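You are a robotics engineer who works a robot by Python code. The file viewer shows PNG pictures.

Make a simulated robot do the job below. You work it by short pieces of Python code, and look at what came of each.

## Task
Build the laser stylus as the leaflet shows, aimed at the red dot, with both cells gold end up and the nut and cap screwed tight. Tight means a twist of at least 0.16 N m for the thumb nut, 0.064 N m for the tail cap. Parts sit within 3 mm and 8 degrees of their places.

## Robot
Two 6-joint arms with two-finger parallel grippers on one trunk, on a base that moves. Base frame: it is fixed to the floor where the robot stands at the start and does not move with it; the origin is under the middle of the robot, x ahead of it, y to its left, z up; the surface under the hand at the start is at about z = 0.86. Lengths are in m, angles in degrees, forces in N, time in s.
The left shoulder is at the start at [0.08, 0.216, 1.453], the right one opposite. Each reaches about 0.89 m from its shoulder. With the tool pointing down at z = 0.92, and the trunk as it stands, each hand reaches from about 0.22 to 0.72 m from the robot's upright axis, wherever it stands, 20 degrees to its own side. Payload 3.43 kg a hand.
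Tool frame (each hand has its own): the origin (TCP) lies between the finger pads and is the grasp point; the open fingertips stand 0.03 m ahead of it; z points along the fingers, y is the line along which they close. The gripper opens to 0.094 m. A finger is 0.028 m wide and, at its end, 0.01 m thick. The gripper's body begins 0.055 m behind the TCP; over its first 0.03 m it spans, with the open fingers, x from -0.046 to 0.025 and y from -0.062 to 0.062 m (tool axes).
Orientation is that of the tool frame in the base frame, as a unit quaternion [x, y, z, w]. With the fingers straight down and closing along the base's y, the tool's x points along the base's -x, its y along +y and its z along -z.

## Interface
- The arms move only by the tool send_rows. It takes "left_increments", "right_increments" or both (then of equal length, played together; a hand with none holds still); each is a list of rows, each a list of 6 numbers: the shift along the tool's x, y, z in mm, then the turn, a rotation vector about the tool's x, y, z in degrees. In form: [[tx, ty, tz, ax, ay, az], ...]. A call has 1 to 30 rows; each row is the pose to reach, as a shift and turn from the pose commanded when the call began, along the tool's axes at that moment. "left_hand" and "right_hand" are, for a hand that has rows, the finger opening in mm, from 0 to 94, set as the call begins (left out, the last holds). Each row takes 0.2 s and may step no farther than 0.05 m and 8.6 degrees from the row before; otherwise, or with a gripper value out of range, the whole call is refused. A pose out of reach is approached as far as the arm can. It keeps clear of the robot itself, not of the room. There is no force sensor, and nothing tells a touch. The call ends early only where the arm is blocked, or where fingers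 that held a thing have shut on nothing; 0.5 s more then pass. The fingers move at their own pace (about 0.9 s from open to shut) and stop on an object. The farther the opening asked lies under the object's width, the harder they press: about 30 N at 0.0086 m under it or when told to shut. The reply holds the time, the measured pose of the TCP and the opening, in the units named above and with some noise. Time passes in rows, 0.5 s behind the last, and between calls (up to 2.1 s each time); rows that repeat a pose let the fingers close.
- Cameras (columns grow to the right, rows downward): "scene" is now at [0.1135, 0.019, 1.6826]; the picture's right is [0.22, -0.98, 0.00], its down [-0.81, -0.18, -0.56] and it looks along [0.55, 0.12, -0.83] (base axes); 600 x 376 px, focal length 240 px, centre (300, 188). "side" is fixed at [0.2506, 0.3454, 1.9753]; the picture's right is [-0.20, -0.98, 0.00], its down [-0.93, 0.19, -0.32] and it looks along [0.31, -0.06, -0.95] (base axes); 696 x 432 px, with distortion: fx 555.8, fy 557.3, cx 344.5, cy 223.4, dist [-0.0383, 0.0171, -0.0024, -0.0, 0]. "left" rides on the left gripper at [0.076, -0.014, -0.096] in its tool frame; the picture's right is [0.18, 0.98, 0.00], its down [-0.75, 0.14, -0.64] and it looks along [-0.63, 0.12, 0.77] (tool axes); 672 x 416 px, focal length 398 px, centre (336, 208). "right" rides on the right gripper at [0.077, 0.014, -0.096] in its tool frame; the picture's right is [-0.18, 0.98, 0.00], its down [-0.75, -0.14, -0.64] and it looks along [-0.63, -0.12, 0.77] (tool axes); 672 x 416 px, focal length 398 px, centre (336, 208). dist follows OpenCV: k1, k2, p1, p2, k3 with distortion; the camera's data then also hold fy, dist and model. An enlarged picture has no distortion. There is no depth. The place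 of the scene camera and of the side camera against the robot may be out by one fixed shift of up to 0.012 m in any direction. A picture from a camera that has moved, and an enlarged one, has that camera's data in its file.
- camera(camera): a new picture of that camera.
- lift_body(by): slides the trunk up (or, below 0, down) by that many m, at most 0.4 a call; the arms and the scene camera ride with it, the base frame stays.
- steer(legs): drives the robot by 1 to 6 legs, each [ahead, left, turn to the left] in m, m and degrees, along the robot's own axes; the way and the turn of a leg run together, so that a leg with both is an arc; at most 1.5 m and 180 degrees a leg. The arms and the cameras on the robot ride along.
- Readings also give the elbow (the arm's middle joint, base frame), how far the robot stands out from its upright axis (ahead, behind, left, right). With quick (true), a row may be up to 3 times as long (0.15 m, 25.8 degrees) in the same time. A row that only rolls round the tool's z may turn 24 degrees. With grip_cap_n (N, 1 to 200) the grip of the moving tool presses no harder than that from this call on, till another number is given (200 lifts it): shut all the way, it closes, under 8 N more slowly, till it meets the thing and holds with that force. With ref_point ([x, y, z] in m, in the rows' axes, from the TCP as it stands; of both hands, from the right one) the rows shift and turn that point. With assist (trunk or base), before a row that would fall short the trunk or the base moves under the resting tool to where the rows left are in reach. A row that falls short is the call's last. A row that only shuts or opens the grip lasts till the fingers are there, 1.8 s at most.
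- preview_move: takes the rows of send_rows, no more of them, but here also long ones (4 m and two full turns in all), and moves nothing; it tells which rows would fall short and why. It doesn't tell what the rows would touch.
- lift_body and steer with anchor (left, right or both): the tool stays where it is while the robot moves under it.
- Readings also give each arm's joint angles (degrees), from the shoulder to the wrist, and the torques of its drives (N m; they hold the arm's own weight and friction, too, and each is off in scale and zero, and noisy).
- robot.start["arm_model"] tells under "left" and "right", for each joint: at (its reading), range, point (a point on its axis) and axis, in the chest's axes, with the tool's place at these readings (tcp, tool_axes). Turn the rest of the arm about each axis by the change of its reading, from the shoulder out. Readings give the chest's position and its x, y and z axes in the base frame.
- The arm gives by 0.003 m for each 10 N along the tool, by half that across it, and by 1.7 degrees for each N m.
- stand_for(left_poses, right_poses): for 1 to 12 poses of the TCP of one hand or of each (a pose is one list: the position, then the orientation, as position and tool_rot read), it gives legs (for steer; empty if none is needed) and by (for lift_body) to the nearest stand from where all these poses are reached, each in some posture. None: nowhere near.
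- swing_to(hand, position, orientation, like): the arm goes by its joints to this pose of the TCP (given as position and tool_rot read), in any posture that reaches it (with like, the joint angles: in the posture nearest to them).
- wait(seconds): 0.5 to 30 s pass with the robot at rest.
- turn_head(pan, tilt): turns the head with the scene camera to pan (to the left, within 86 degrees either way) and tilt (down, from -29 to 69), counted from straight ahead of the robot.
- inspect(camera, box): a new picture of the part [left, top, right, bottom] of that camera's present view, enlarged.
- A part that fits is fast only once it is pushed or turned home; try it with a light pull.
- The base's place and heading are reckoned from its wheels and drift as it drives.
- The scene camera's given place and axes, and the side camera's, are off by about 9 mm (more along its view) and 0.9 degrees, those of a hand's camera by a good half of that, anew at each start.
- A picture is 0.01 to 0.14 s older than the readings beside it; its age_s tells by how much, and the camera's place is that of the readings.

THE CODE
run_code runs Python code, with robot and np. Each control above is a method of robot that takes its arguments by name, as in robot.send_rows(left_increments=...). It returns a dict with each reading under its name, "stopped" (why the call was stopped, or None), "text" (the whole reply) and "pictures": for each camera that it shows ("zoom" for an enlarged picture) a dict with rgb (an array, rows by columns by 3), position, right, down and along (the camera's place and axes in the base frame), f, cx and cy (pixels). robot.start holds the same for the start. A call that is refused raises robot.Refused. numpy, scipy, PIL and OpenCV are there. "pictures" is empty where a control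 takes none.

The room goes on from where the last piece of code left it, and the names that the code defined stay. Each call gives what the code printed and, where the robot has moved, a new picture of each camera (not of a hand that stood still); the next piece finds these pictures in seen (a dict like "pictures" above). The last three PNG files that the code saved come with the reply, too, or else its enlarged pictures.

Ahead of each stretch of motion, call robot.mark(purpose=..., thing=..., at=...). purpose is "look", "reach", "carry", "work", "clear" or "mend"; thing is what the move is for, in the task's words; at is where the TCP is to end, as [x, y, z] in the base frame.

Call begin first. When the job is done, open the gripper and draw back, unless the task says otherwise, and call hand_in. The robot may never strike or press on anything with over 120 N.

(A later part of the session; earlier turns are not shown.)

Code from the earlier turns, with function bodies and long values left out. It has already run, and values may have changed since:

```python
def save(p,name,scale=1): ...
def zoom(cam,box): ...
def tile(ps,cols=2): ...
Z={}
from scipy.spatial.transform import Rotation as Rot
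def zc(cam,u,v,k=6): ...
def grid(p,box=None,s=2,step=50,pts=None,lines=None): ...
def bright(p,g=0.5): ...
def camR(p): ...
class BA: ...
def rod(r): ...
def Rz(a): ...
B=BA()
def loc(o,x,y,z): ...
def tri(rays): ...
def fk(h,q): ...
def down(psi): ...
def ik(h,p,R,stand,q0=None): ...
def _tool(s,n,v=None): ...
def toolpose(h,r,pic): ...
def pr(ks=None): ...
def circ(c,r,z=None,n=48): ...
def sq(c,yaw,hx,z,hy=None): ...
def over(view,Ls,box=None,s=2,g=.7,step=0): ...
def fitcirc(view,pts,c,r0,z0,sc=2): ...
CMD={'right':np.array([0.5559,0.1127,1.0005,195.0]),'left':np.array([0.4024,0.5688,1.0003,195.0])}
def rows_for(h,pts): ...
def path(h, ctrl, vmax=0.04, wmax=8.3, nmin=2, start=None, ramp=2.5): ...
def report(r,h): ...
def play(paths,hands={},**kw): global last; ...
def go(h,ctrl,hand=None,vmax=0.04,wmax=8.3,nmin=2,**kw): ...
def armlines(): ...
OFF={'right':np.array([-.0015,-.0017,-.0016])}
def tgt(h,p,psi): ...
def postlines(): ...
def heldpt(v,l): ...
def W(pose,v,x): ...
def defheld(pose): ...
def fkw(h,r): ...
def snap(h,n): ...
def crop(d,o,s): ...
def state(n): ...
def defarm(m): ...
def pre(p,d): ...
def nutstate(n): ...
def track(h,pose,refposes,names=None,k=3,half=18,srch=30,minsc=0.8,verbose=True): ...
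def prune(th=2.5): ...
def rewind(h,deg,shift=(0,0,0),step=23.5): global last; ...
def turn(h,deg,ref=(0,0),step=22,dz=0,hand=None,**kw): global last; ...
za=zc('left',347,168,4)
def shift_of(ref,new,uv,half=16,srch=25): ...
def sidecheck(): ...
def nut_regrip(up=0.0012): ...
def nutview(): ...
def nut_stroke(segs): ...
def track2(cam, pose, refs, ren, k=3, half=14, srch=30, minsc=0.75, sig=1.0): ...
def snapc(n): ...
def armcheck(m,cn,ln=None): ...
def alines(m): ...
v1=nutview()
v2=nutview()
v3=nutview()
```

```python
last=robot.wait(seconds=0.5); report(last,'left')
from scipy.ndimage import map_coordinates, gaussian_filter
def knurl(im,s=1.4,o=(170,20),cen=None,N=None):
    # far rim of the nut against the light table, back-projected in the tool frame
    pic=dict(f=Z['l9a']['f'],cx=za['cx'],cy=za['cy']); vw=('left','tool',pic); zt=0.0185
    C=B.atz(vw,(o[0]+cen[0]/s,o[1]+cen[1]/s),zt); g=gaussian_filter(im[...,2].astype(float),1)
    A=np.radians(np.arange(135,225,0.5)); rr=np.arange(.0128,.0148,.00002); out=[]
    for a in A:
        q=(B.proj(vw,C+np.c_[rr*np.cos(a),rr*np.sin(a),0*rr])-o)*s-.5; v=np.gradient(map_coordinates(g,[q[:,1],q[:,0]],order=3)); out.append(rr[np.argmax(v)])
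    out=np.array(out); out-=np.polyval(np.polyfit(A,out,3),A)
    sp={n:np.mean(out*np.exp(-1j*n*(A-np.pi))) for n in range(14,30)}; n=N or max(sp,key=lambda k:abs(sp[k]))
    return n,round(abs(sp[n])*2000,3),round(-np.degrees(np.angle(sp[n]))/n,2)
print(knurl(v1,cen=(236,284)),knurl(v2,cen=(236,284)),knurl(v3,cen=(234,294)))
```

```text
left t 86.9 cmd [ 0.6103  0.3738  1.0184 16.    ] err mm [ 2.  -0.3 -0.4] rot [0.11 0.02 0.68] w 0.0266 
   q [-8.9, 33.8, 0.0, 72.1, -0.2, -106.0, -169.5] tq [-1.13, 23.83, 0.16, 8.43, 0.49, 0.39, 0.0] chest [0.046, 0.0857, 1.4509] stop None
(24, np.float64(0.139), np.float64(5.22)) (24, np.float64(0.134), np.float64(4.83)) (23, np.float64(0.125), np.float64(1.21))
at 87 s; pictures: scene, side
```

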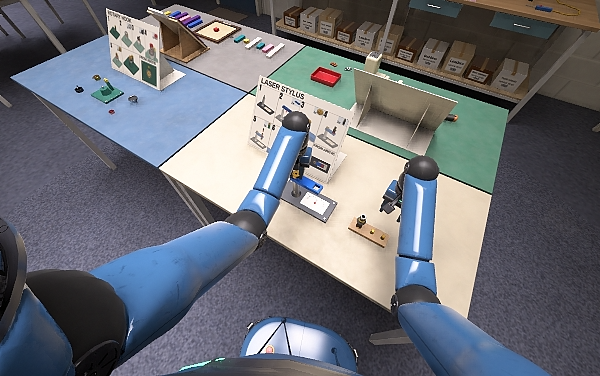

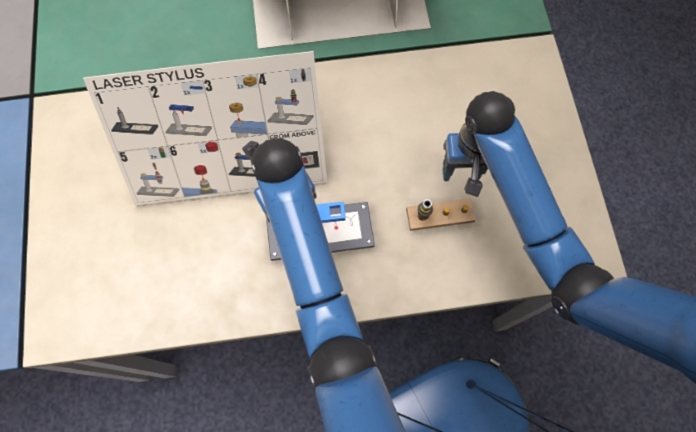

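```python
play({'left':[CMD['left']]},{'left':38})
rewind('left',88,np.r_[np.array([0.6109,0.3738])-CMD['left'][:2],0])
play({'left':[CMD['left']]},{'left':0})
ims=[nutview()]
for a in [10,10,10]:
    turn('left',a,step=5); ims.append(nutview()); o,z=sidecheck()
    if 0.175-last['left_joint torques'][6]>0.3 or max(abs(o[0][0]),abs(o[0][1]))>1: break
save(tile(ims,2),'a.png')
```

```text
left t 88.3 cmd [ 0.6103  0.3738  1.0184 16.    ] err mm [ 1.7 -0.9 -1.6] rot [0.23 0.03 0.1 ] w 0.0384 
   q [-8.9, 33.8, 0.0, 72.1, -0.2, -105.9, -170.0] tq [0.1, 23.92, -0.09, 8.08, -0.08, 0.09, 0.12] chest [0.0463, 0.0835, 1.4521] stop None
left t 89.7 cmd [  0.6109   0.3738   1.0184 104.    ] err mm [ 1.8 -1.   0.4] rot [-0.02  0.16  0.38] w 0.0384 
   q [-8.8, 33.9, 0.0, 71.9, 0.1, -105.9, -81.9] tq [-0.1, 22.97, 0.02, 7.96, -0.03, 0.08, 0.19] chest [0.0461, 0.0835, 1.4521] stop None
left t 90.4 cmd [  0.6109   0.3738   1.0184 104.    ] err mm [ 1.9 -0.4 -0.9] rot [-0.18  0.14 -0.19] w 0.0263 
   q [-8.8, 34.0, 0.0, 71.8, 0.1, -106.0, -82.4] tq [-0.01, 22.59, -0.38, 8.71, -0.17, 0.19, 0.17] chest [0.0458, 0.0835, 1.4521] stop None
left t 91.5 cmd [ 0.6109  0.3738  1.0184 94.    ] err mm [ 1.2 -0.2  0.1] rot [-0.17  0.16  0.46] w 0.0273 
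   q [-8.6, 33.9, 0.0, 72.0, 0.1, -106.0, -91.8] tq [0.14, 22.95, 0.01, 7.98, 0.07, 0.15, -0.06] chest [0.046, 0.0836, 1.4521] stop None
screw,dot,arm [(0, 0, 1.0), (0, 0, 1.0), (0, 1, 0.96)]
left t 92.5 cmd [ 0.6109  0.3738  1.0184 84.    ] err mm [ 1.8 -0.4  0. ] rot [-0.07  0.25  0.41] w 0.0264 
   q [-8.7, 34.0, 0.0, 71.8, 0.0, -106.0, -101.9] tq [0.04, 22.77, -0.17, 8.6, -0.06, 0.15, 0.04] chest [0.0458, 0.0835, 1.4521] stop None
screw,dot,arm [(0, 0, 1.0), (0, 0, 1.0), (0, 1, 0.97)]
left t 93.6 cmd [ 0.6109  0.3738  1.0184 74.    ] err mm [ 1.7 -0.6 -0.1] rot [ 0.16 -0.02  0.89] w 0.0265 
   q [-8.8, 33.7, 0.0, 72.3, -0.2, -105.9, -111.4] tq [-0.36, 21.11, 0.28, 8.04, 0.05, -0.32, -0.07] chest [0.0463, 0.0835, 1.4521] stop None
screw,dot,arm [(0, 0, 1.0), (0, 0, 1.0), (0, 1, 0.97)]
at 94 s; pictures: scene, left, side, a.png
```

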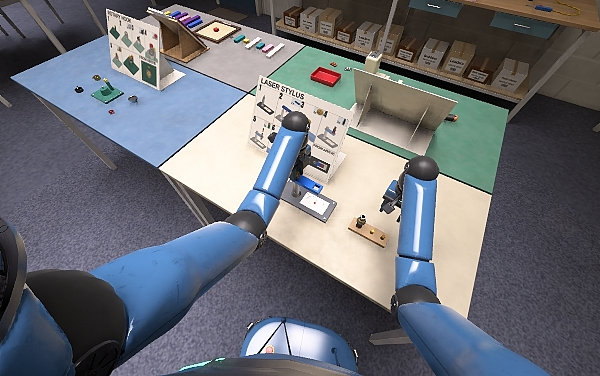

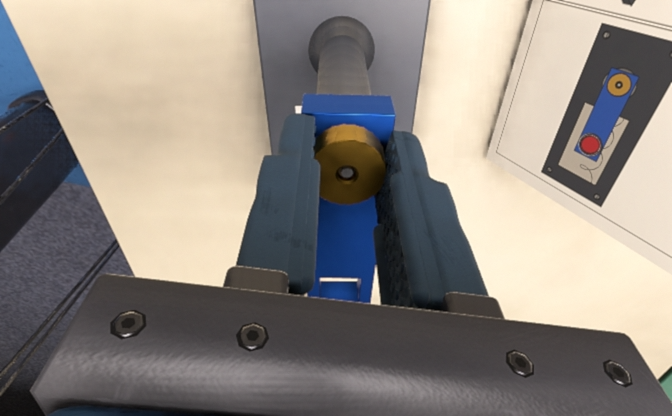

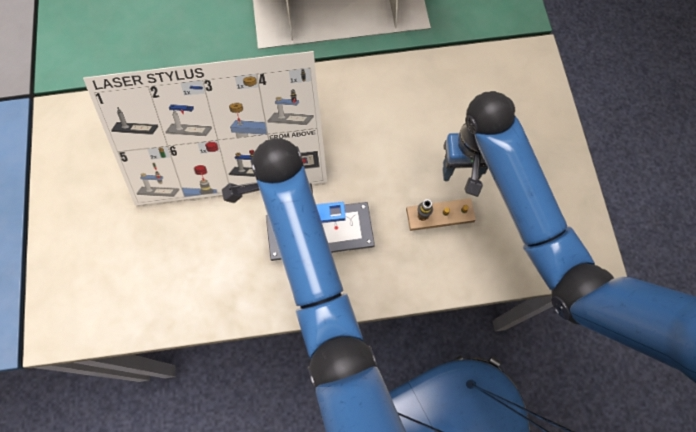

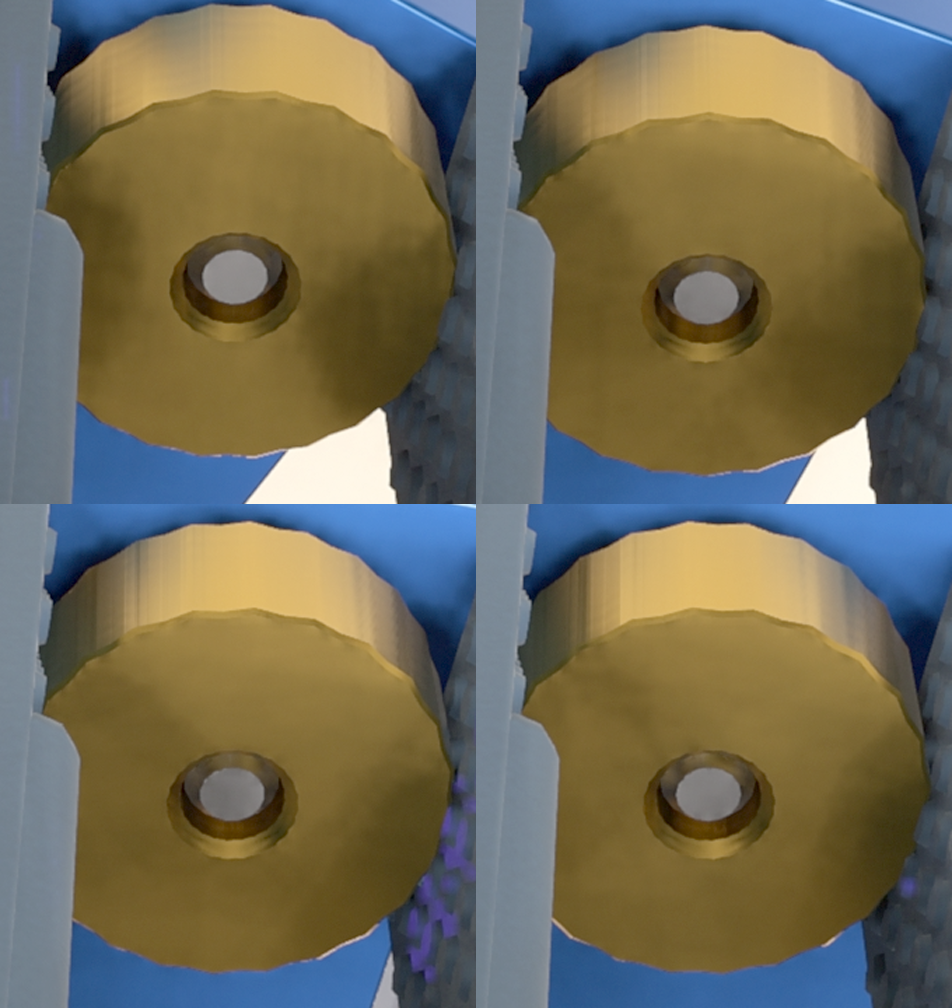

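```python
robot.mark(purpose='clear',thing='thumb nut',at=[0.585,0.53,1.06])
c=CMD['left']; R0=down(c[3]); R1=rod([-np.radians(34),0,0])@down(92)
rv=np.degrees(Rot.from_matrix(R0.T@R1).as_rotvec()); ang=np.linalg.norm(rv)
P=path('left',[np.r_[c[:3]+[0,0,.035],0],[0.607,0.41,1.058,ang*.15],[0.585,0.53,1.06,ang]],start=np.r_[c[:3],0],vmax=0.035)
rows=[list(map(float,np.r_[R0.T@(p[:3]-c[:3])*1000,rv*p[3]/ang])) for p in P]; print(np.array(P))
tx=robot.preview_move(left_increments=rows)['text']; print(tx); assert 'every row' in tx
play({'left':[CMD['left']]},{'left':45})
last=robot.send_rows(left_increments=rows,left_hand=75); print(last['text']); assert not last['stopped']
L=B.v['las']; psi=180+np.degrees(B.v['rack'][2]); OFF['right']=np.array([0,-0.001,0.0])
robot.mark(purpose='reach',thing='laser body in the rack',at=[float(L[0]),float(L[1]),0.95])
go('right',[tgt('right',[L[0]+.002,L[1]-.005,1.0],psi),tgt('right',[L[0],L[1],0.985],psi)],hand=44,vmax=0.03)
snap('right','r20'); snap('left','l20'); snapc('c20')
Z['r20a']=zc('right',325,110,2.5); save(grid(bright(Z['r20a'],.6)),'a.png')
```

```text
[[ 0.6108  0.3745  1.0306  0.1067]
 [ 0.6098  0.3841  1.0526  1.6351]
 [ 0.6057  0.4138  1.0571  7.724 ]
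 [ 0.6007  0.4426  1.0581 15.015 ]
 [ 0.5958  0.4703  1.0588 22.3059]
 [ 0.5909  0.4976  1.0594 29.5969]
 [ 0.587   0.5192  1.0598 35.4297]
 [ 0.585   0.53    1.06   38.3461]]
every row is in reach
left t 94.3 cmd [ 0.6109  0.3738  1.0184 74.    ] err mm [ 0.9  0.7 -0.7] rot [ 0.23 -0.11 -0.1 ] w 0.0454 
   q [-8.8, 33.8, 0.0, 72.1, -0.2, -105.8, -112.3] tq [-0.04, 22.69, -0.27, 8.44, -0.07, 0.07, 0.16] chest [0.0464, 0.0837, 1.4521] stop None
t: 96.4
left_position: [0.5883, 0.5305, 1.0589]
left_tool_rot: [0.665, 0.687, -0.212, 0.202]
left_gripper_width: 0.0752
left_joint angles: [17.5, 48.9, 0.0, 45.6, 30.3, -111.6, -113.7]
left_joint torques: [0.29, 26.24, -0.04, 7.94, 0.51, -0.23, 0.22]
left_elbow: [0.3208, 0.4735, 1.2436]
right_position: [0.6305, 0.0278, 1.0012]
right_tool_rot: [0.088, 0.996, 0.002, 0.0]
right_gripper_width: 0.0501
right_joint angles: [-1.2, 20.2, 0.0, 91.1, 0.0, -111.2, 26.2]
right_joint torques: [0.68, 15.12, -1.18, 8.46, 0.08, -0.08, 0.13]
right_elbow: [0.3334, -0.0576, 1.1286]
left joints allow a turn about the tool's z of: [50.0, -280.0]
trunk travel left (down, up): [-0.784, 0.056]
robot x, y, heading: [0.0486, 0.0875, 15.0]
stands out: [0.72, 0.393, 0.457, 0.383]
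chest position: [0.0463, 0.0836, 1.4521]
chest axes: [[0.9658, 0.2592, -0.0004], [-0.2592, 0.9658, 0.0001], [0.0004, 0.0, 1.0]]
head pan, tilt: [12.8, 55.7]
right t 97.8 cmd [  0.5916   0.1055   0.985  175.6772] err mm [ 0.6 -0.8  0.2] rot [-0.35 -0.22 -0.03] w 0.0445 
   q [-11.7, 18.6, 0.0, 90.6, -0.3, -109.2, 31.1] tq [0.69, 15.0, -0.95, 8.02, 0.15, -0.05, 0.16] chest [0.046, 0.0836, 1.4521] stop None
right cam [0.5929 0.1042 0.9853] [-4.44 -0.12 -0.23] read [0.5922 0.1047 0.9852] [-4.36 -0.24 -0.33]
left cam [0.5859 0.5312 1.0611] [-87.35 -33.84  -1.46] read [0.5857 0.5306 1.0605] [-87.34 -33.87  -1.49]
at 98 s; pictures: scene, right, left, side, a.png
```

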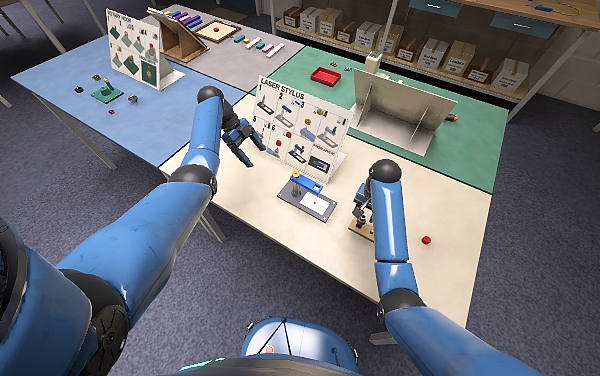

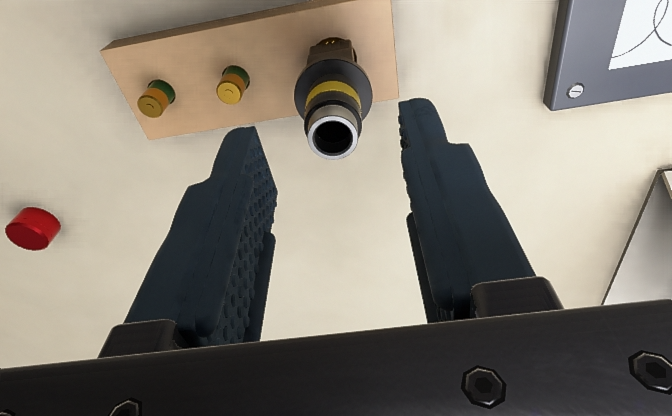

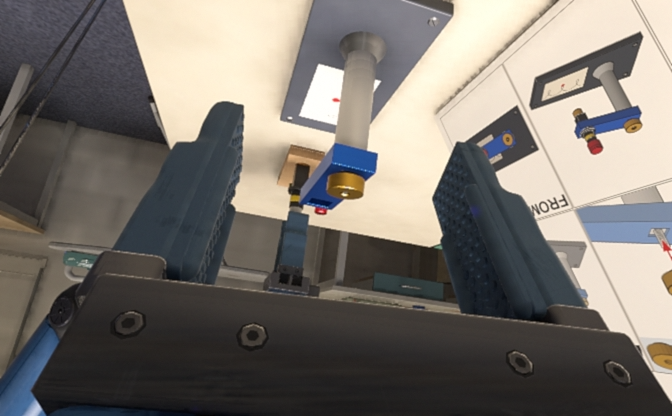

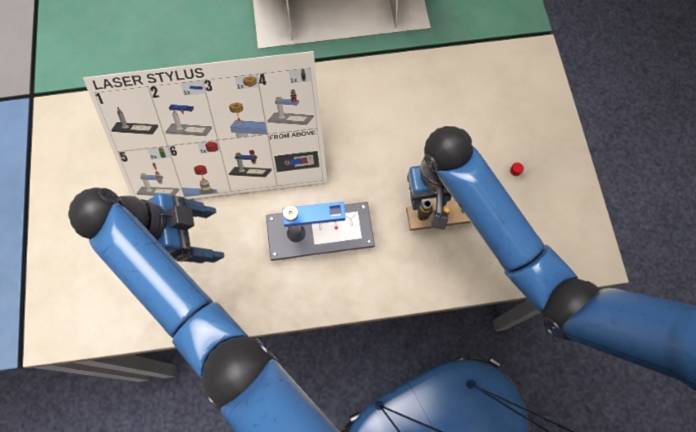

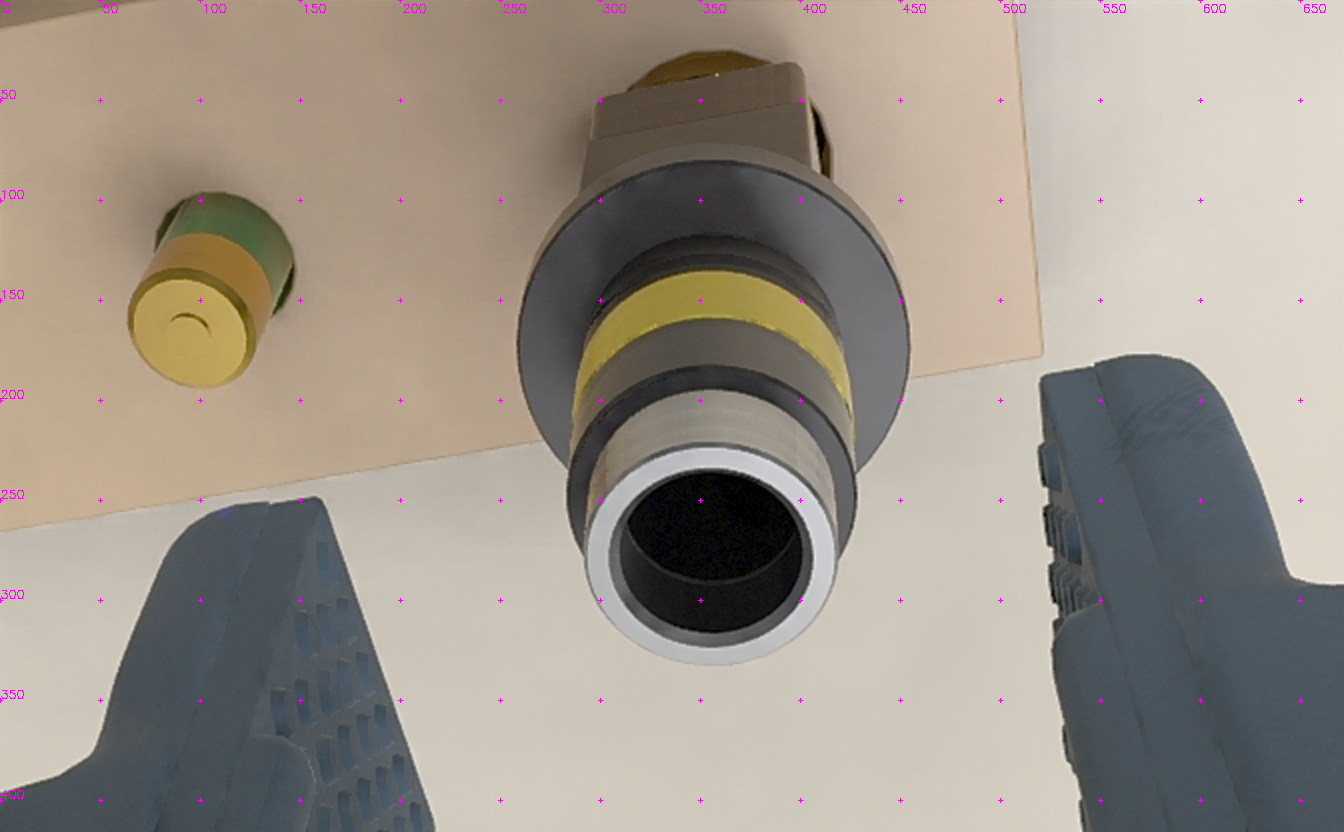

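```python
Z['l20a']=zc('left',335,178,4.5); Z['l20b']=zoom('left',[260,5,460,135]); Z['s20']=zc('side',315,222); Z['c20']=zc('scene',305,188); Z['r20b']=zoom('right',[85,30,265,145])
save(grid(Z['l20a']),'a.png'); save(tile([grid(Z['l20b']),grid(Z['r20b'])],1),'b.png'); save(tile([grid(Z['c20'],box=[100,50,500,300],s=3),grid(Z['s20'],box=[130,70,560,270],s=3)],1),'c.png')
```

```text
at 98 s; pictures: a.png, b.png, c.png
```

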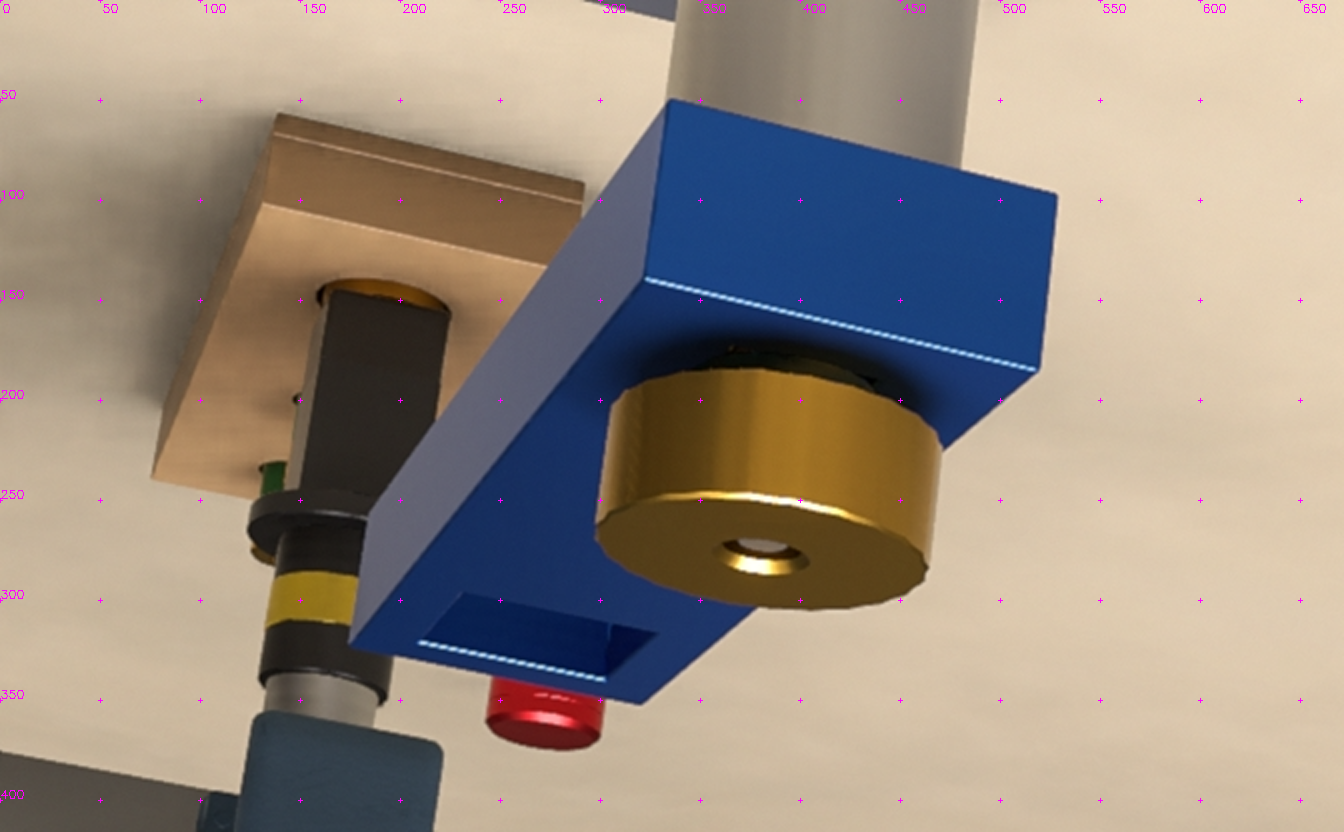

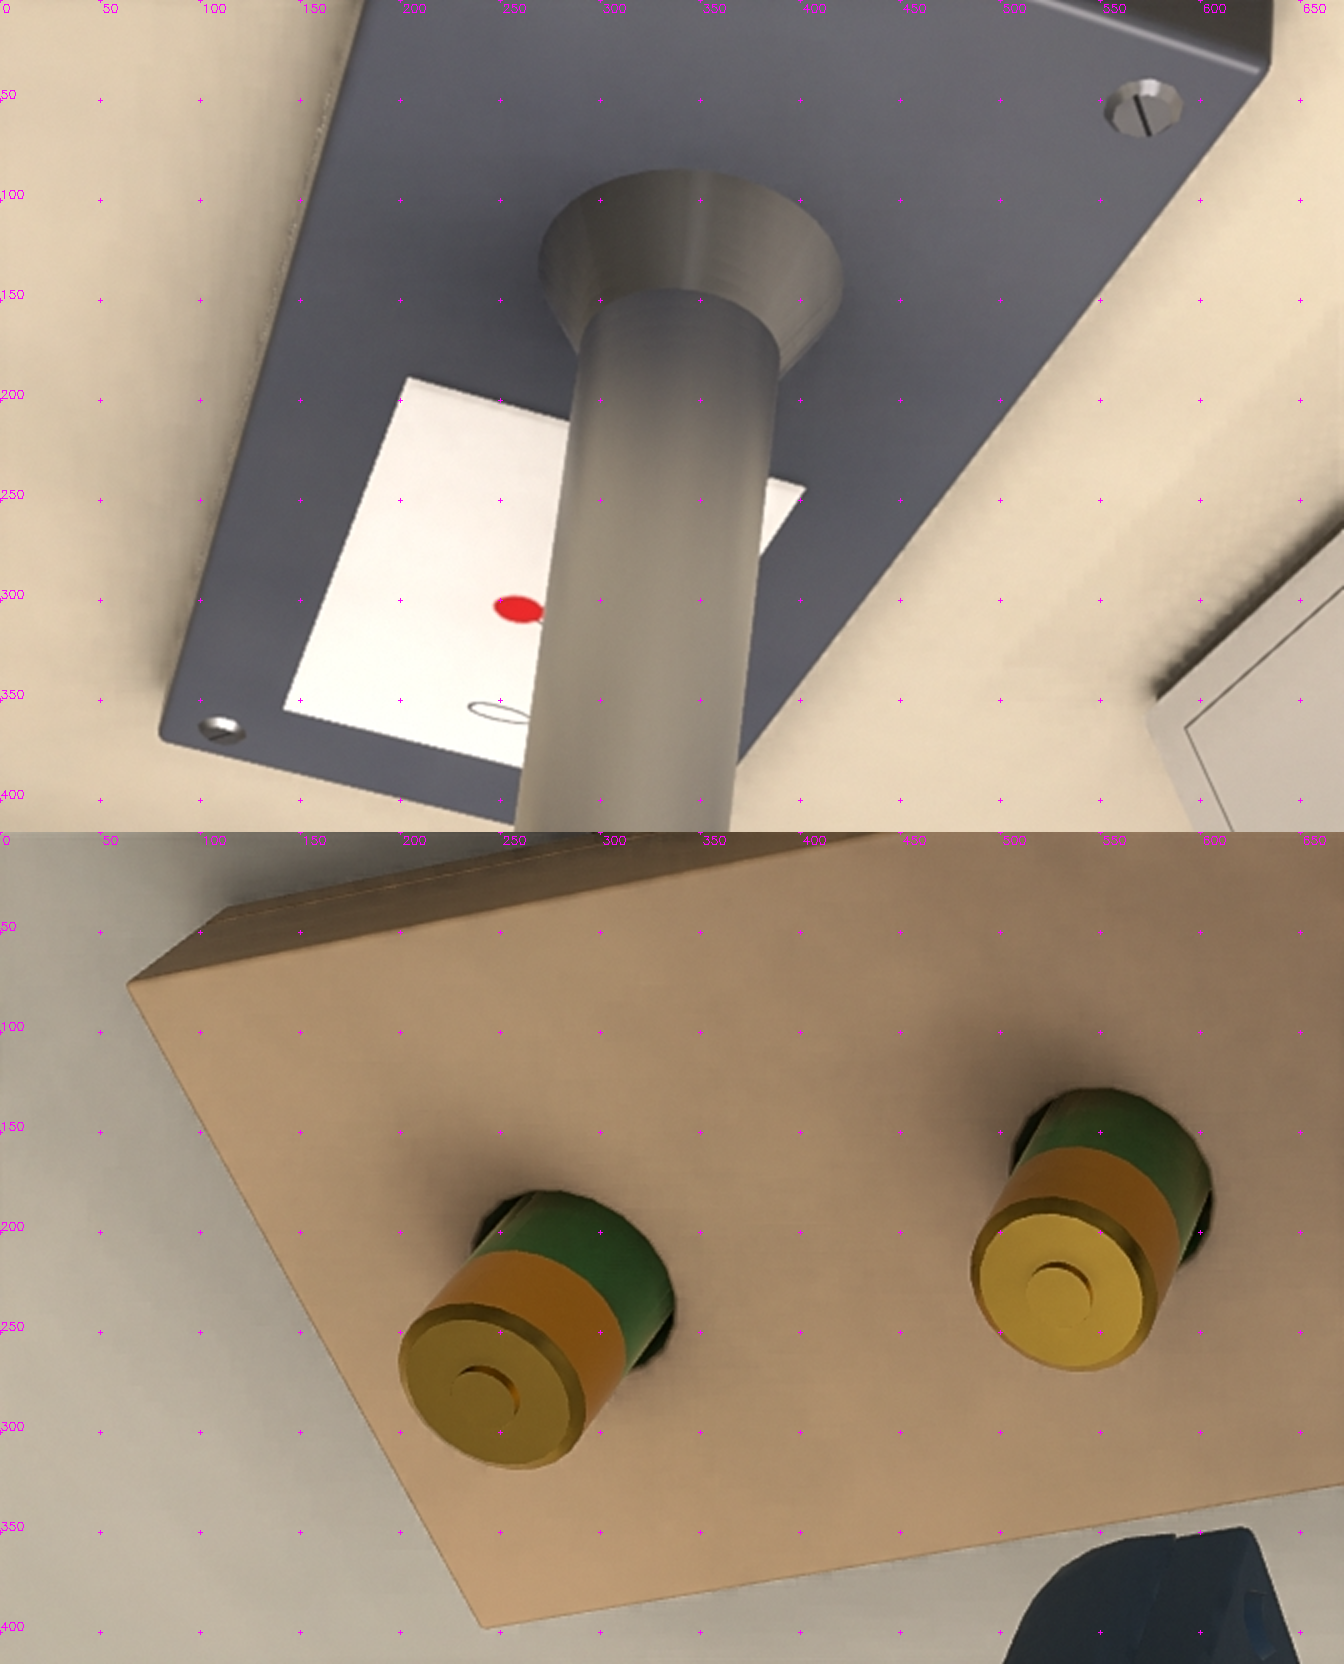

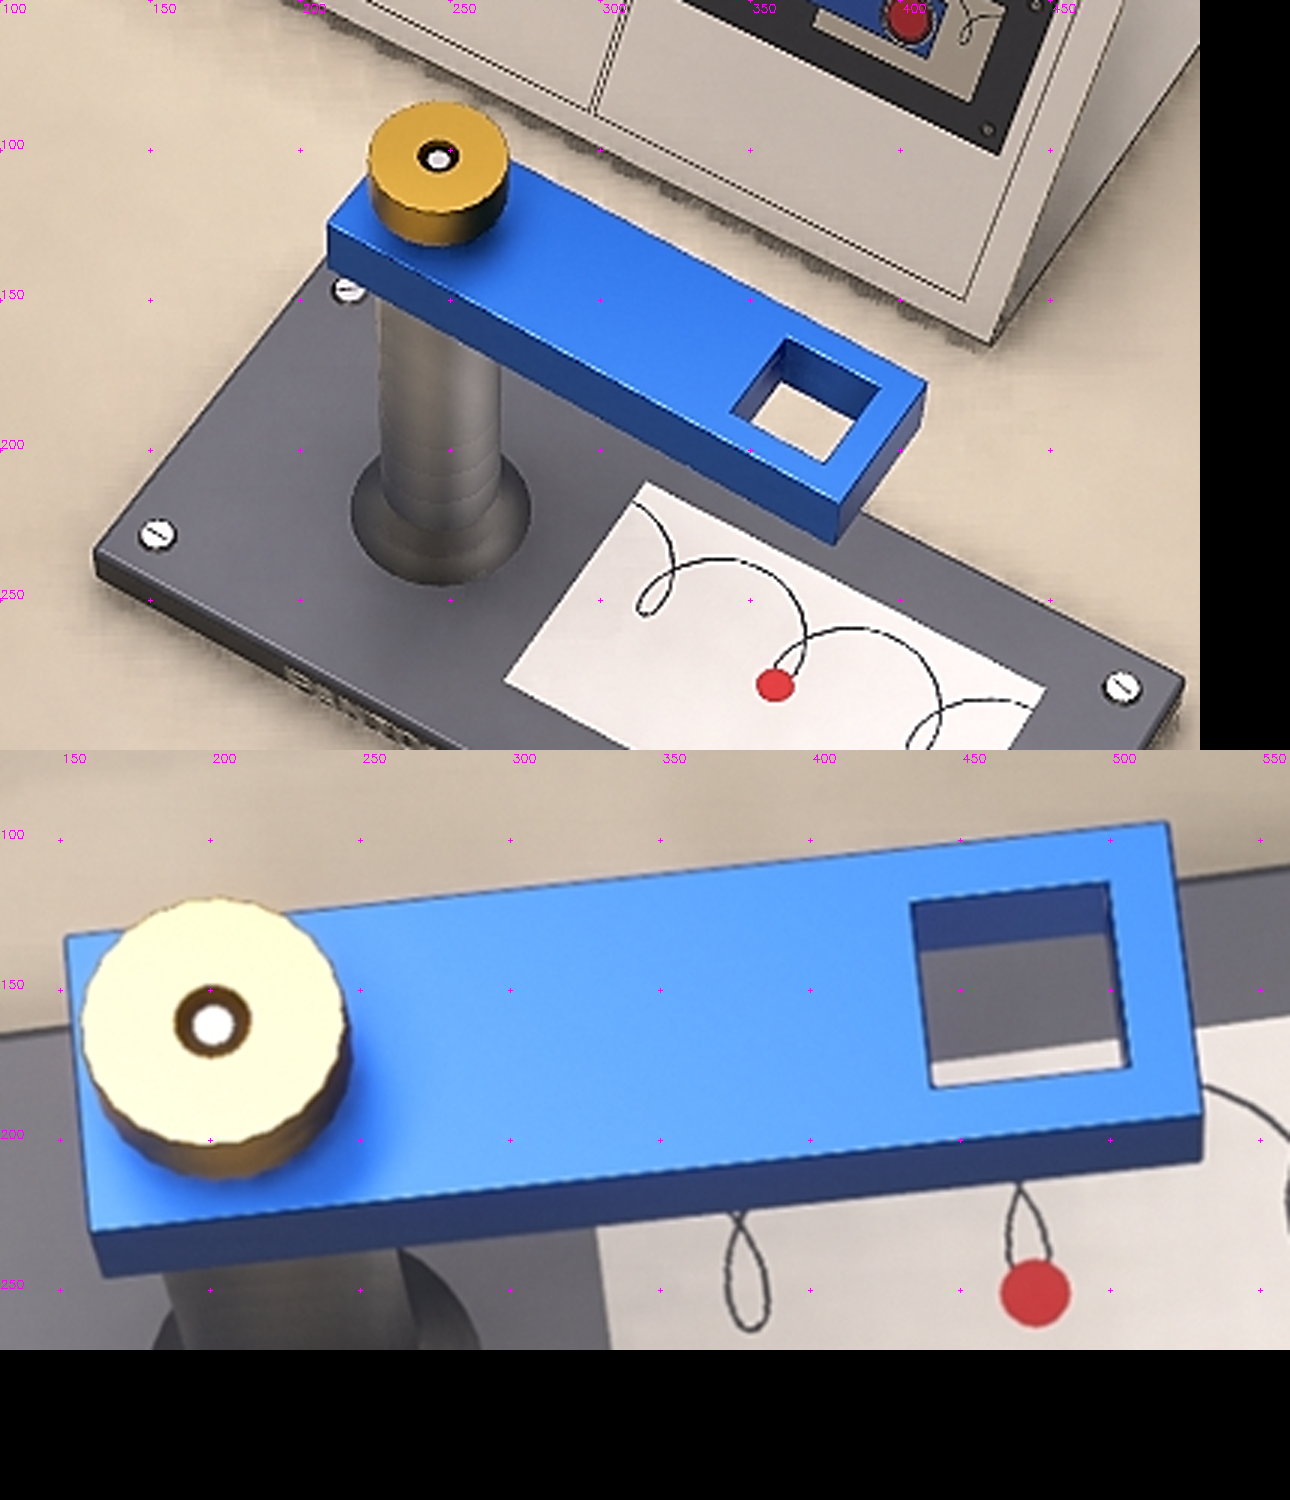

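```python
B.obs=[o for o in B.obs if not o[1].startswith(('m2','m3'))]
defarm('m4')
B.add(('left','l20',Z['l20a']),{**pre('m4',dict(abFR=(669,98),abNR=(1058,194),atFR=(643,279),atNR=(1040,371),atFL=(349,643),atNL=(641,705),bhFR=(463,593),bhNR=(660,632),bhFL=(417,642),bhNL=(606,681))),**dict(rbNL=(277,113),rbFL=(585,182),rtNL=(262,203),rtNR=(152,477),cap=(543,735))},2,.9)
B.add(('left','l20',Z['l20b']),dict(papNL=(408,377),papFL=(806,488),papNR=(283,709),dot=(519,609),scrFL=(1143,116),scrNR=(220,735)),2,.8)
B.add(('right','r20',Z['r20b']),dict(rtNR=(126,153),rbNR=(227,74),rtFR=(483,797),c1=(1059,467),c2=(483,569)),2,1)
B.add(('right','r20',Z['r20a']),dict(las=(712,559),rtFL=(1043,356)),2,1)
B.add(('scene','c20',Z['c20']),crop({**pre('m4',dict(atFR=(327,222),abFR=(328,267),atNL=(928,383),atFL=(838,502),abFL=(833,545),bhNR=(786,335),bhNL=(882,387),bhFL=(824,464),bhFR=(729,412))),**dict(papFL=(646,481),papNL=(504,680),papFR=(1046,688),dot=(775,685),scrNL=(157,533),scrFR=(1122,686),stud=(438,159))},(100,50),3),1,.6)
B.add(('side',None,Z['s20']),pre('m4',crop(dict(atNR=(64,186),atFR=(90,482),abFR=(103,529),atNL=(1169,70),atFL=(1203,364),abFL=(1202,412),bhNR=(908,153),bhNL=(1110,130),bhFL=(1132,318),bhFR=(929,341)),(130,70),3)),1,.6)
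B.solve(); pr(['m4','las','c1','c2','cap','zt','rackd','armd','holes','rack','base']); print(np.degrees(B.v['m4'][3:]),B.X('m4big'),(B.X('m4big')-B.X('dot'))*1000)
pt,Rt=B.tool('r20'); L=B.v['las']; print('off',(pt-CMD['right'][:3])*1000,'las in tool',Rt.T@(L-pt))
def laslines(top,R):
    o=[0,0]; Ls=[circ(o,.0087,0),circ(o,.007,0),circ(o,.0104,-.0082),circ(o,.0158,-.0323),circ(o,.0158,-.0353),sq(o,0,.01,-.059),sq(o,0,.0097,-.0708)]
    return [top+l@R.T for l in Ls]
save(over(('right','r20',Z['r20a']),laslines(L,Rz(B.v['rack'][2]))),'a.png'); save(over(('left','l20',Z['l20a']),laslines(L,Rz(B.v['rack'][2])),box=[50,100,300,400],s=3),'b.png')
save(over(('right','r20',Z['r20b']),[circ(B.v[k],r,B.v[k][2]-d) for k in ['c1','c2'] for r,d in [(.002,0),(.0053,.001),(.0059,.0016),(.0059,.0105),(.0059,.018)]]),'c.png')
```

```text
cost 123.28136617883766 n 1025 303
  left l20 m4bhFR [-0.9856 -1.5225]
m4 [ 0.612   0.3735  0.9693  0.013  -0.0014 -0.0237] [0.0001 0.0001 0.0003 0.0014 0.0034 0.001 ]
las [0.5914 0.1045 0.9488] [0.0004 0.0002 0.0007]
c1 [0.5881 0.0545 0.8918] [0.0002 0.0002 0.0005]
c2 [0.5847 0.015  0.8928] [0.0003 0.0004 0.0007]
cap [ 0.6543 -0.1278  0.8758] [0.0003 0.0003 0.0005]
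zt [0.8589] [0.0004]
rackd [0.0248 0.0697 0.0155] [0.0001 0.0001 0.0002]
armd [0.0167 0.0591 0.0157] [0.     0.     0.0001]
holes [ 0.0415  0.0108 -0.0434  0.0067] [0.     0.     0.0001 0.    ]
rack [ 0.5886  0.0646 -0.0753] [0.0002 0.0002 0.001 ]
base [ 0.6081  0.3235 -0.0754] [0.0001 0.0001 0.0008]
[ 0.7426 -0.0823 -1.3589] [0.6036 0.2888 0.9839] [ -1.8813   0.2062 112.5964]
off [ 0.695  -1.0658  0.4455] las in tool [0.0009 0.0002 0.0366]
at 98 s; pictures: a.png, b.png, c.png
```

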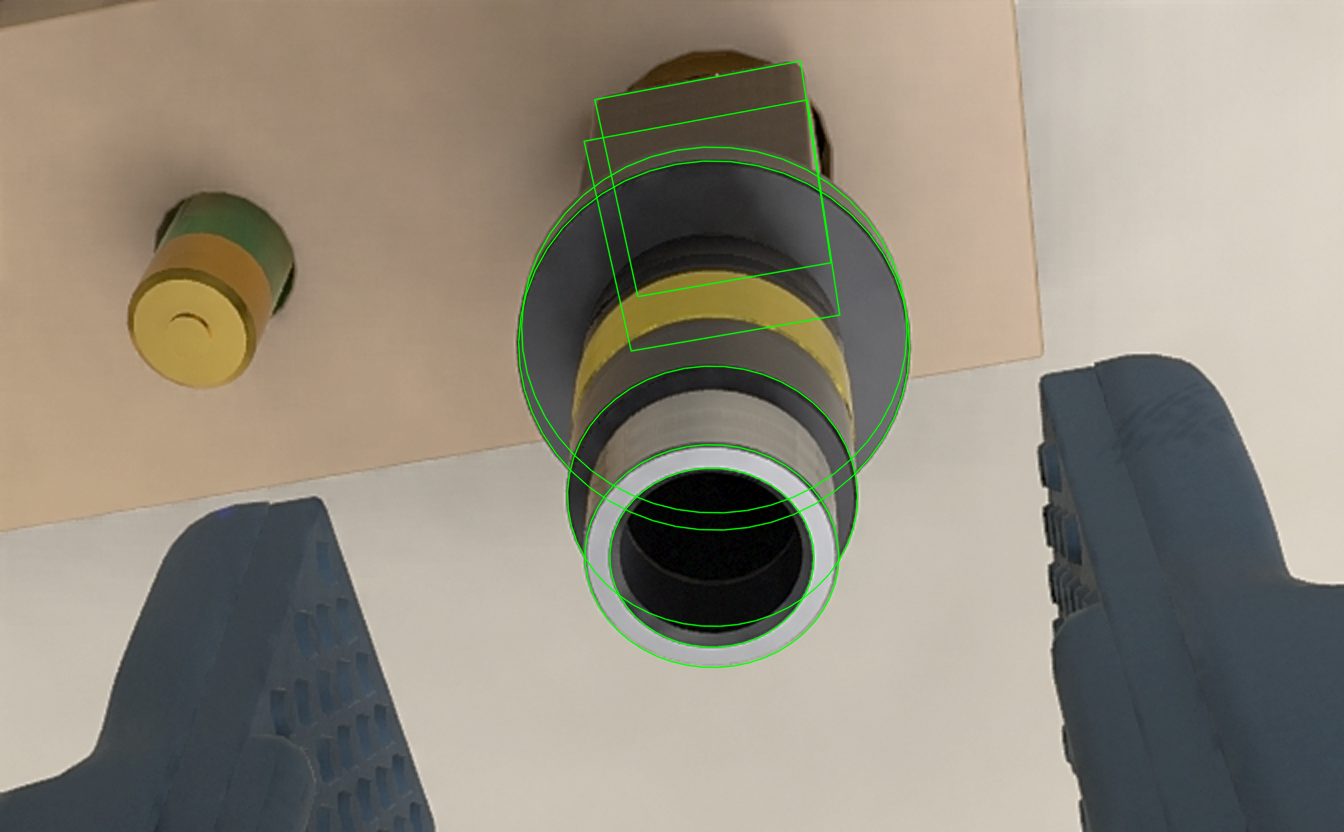

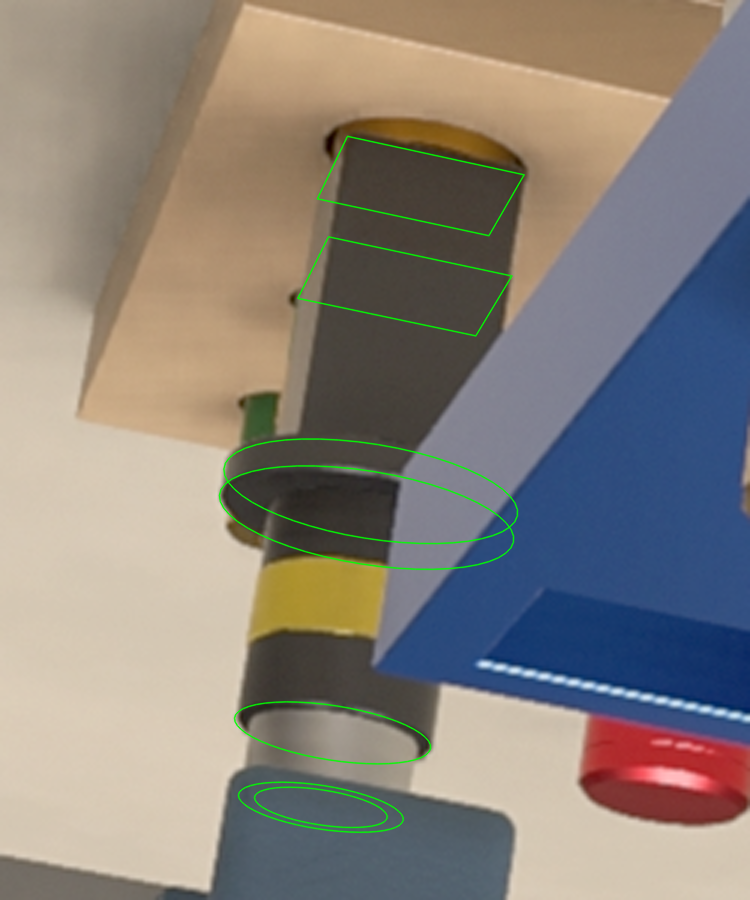

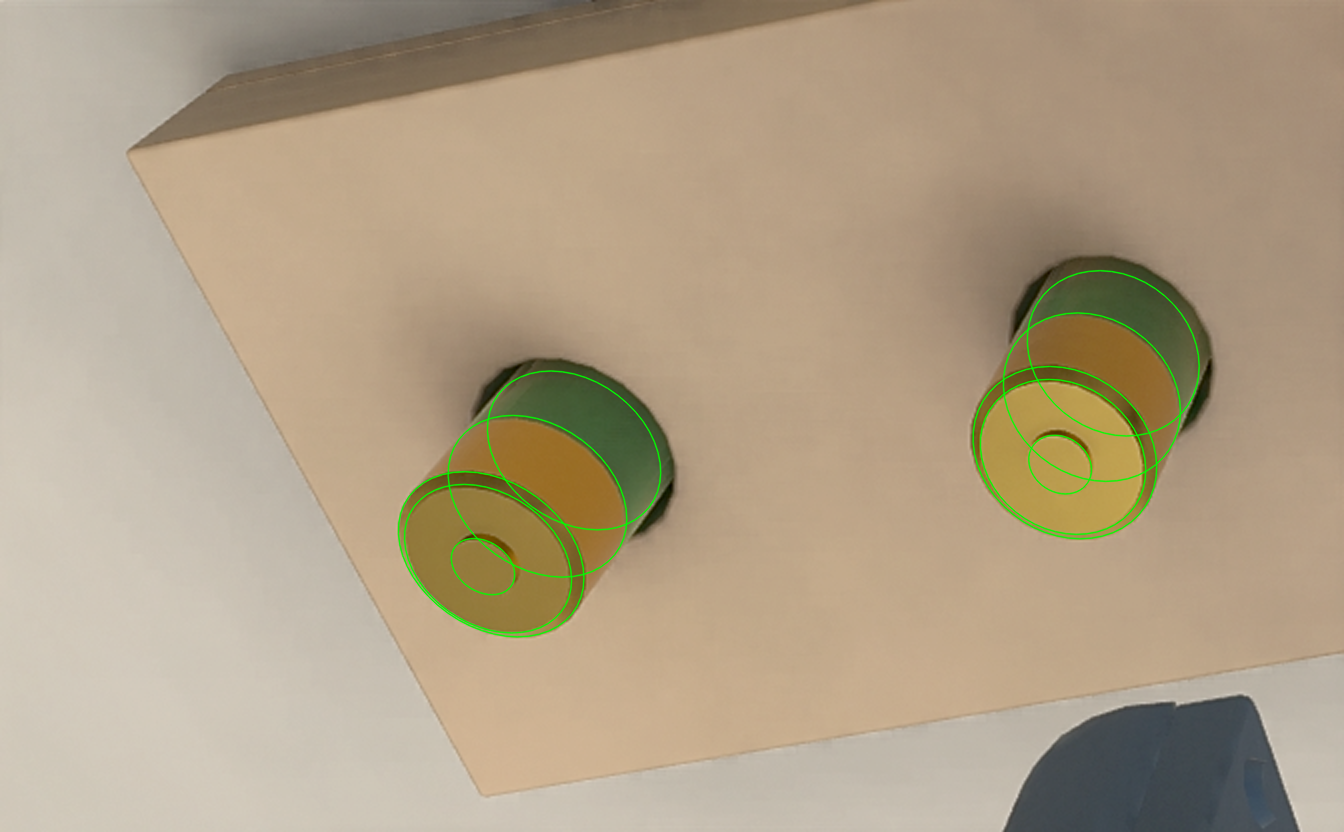

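```python
OFF['right']=np.array([0.0004,-0.001,0.0002])
go('right',[tgt('right',[L[0],L[1],0.9495],CMD['right'][3])],vmax=0.02)
play({'right':[CMD['right']]},{'right':0})
snap('right','r21'); Z['r21a']=zc('right',335,170,2); Z['l21a']=zc('left',300,190,4.5)
save(over(('right','r21',Z['r21a']),laslines(L,Rz(B.v['rack'][2]))),'a.png'); save(over(('left','l20',Z['l21a']),laslines(L,Rz(B.v['rack'][2]))),'b.png')
```

```text
right t 99.0 cmd [  0.591    0.1055   0.9493 175.6772] err mm [ 1.8 -2.9 -0.1] rot [-0.24 -0.22 -0.03] w 0.0445 
   q [-11.6, 17.5, 0.0, 85.7, -0.2, -103.2, 31.0] tq [0.46, 13.51, -0.91, 8.98, 0.01, -0.01, 0.13] chest [0.0461, 0.0837, 1.4521] stop None
right t 100.2 cmd [  0.591    0.1055   0.9493 175.6772] err mm [ 1.6 -3.   0.1] rot [-0.24 -0.22 -0.03] w 0.0199 
   q [-11.6, 17.5, 0.0, 85.8, -0.2, -103.3, 31.0] tq [0.5, 13.7, -1.03, 8.64, -0.05, -0.12, 0.09] chest [0.0462, 0.0837, 1.4521] stop None
right cam [0.5915 0.1027 0.951 ] [-4.43 -0.02 -0.18] read [0.5926 0.1025 0.9494] [-4.36 -0.24 -0.22]
at 100 s; pictures: scene, right, side, a.png, b.png
```

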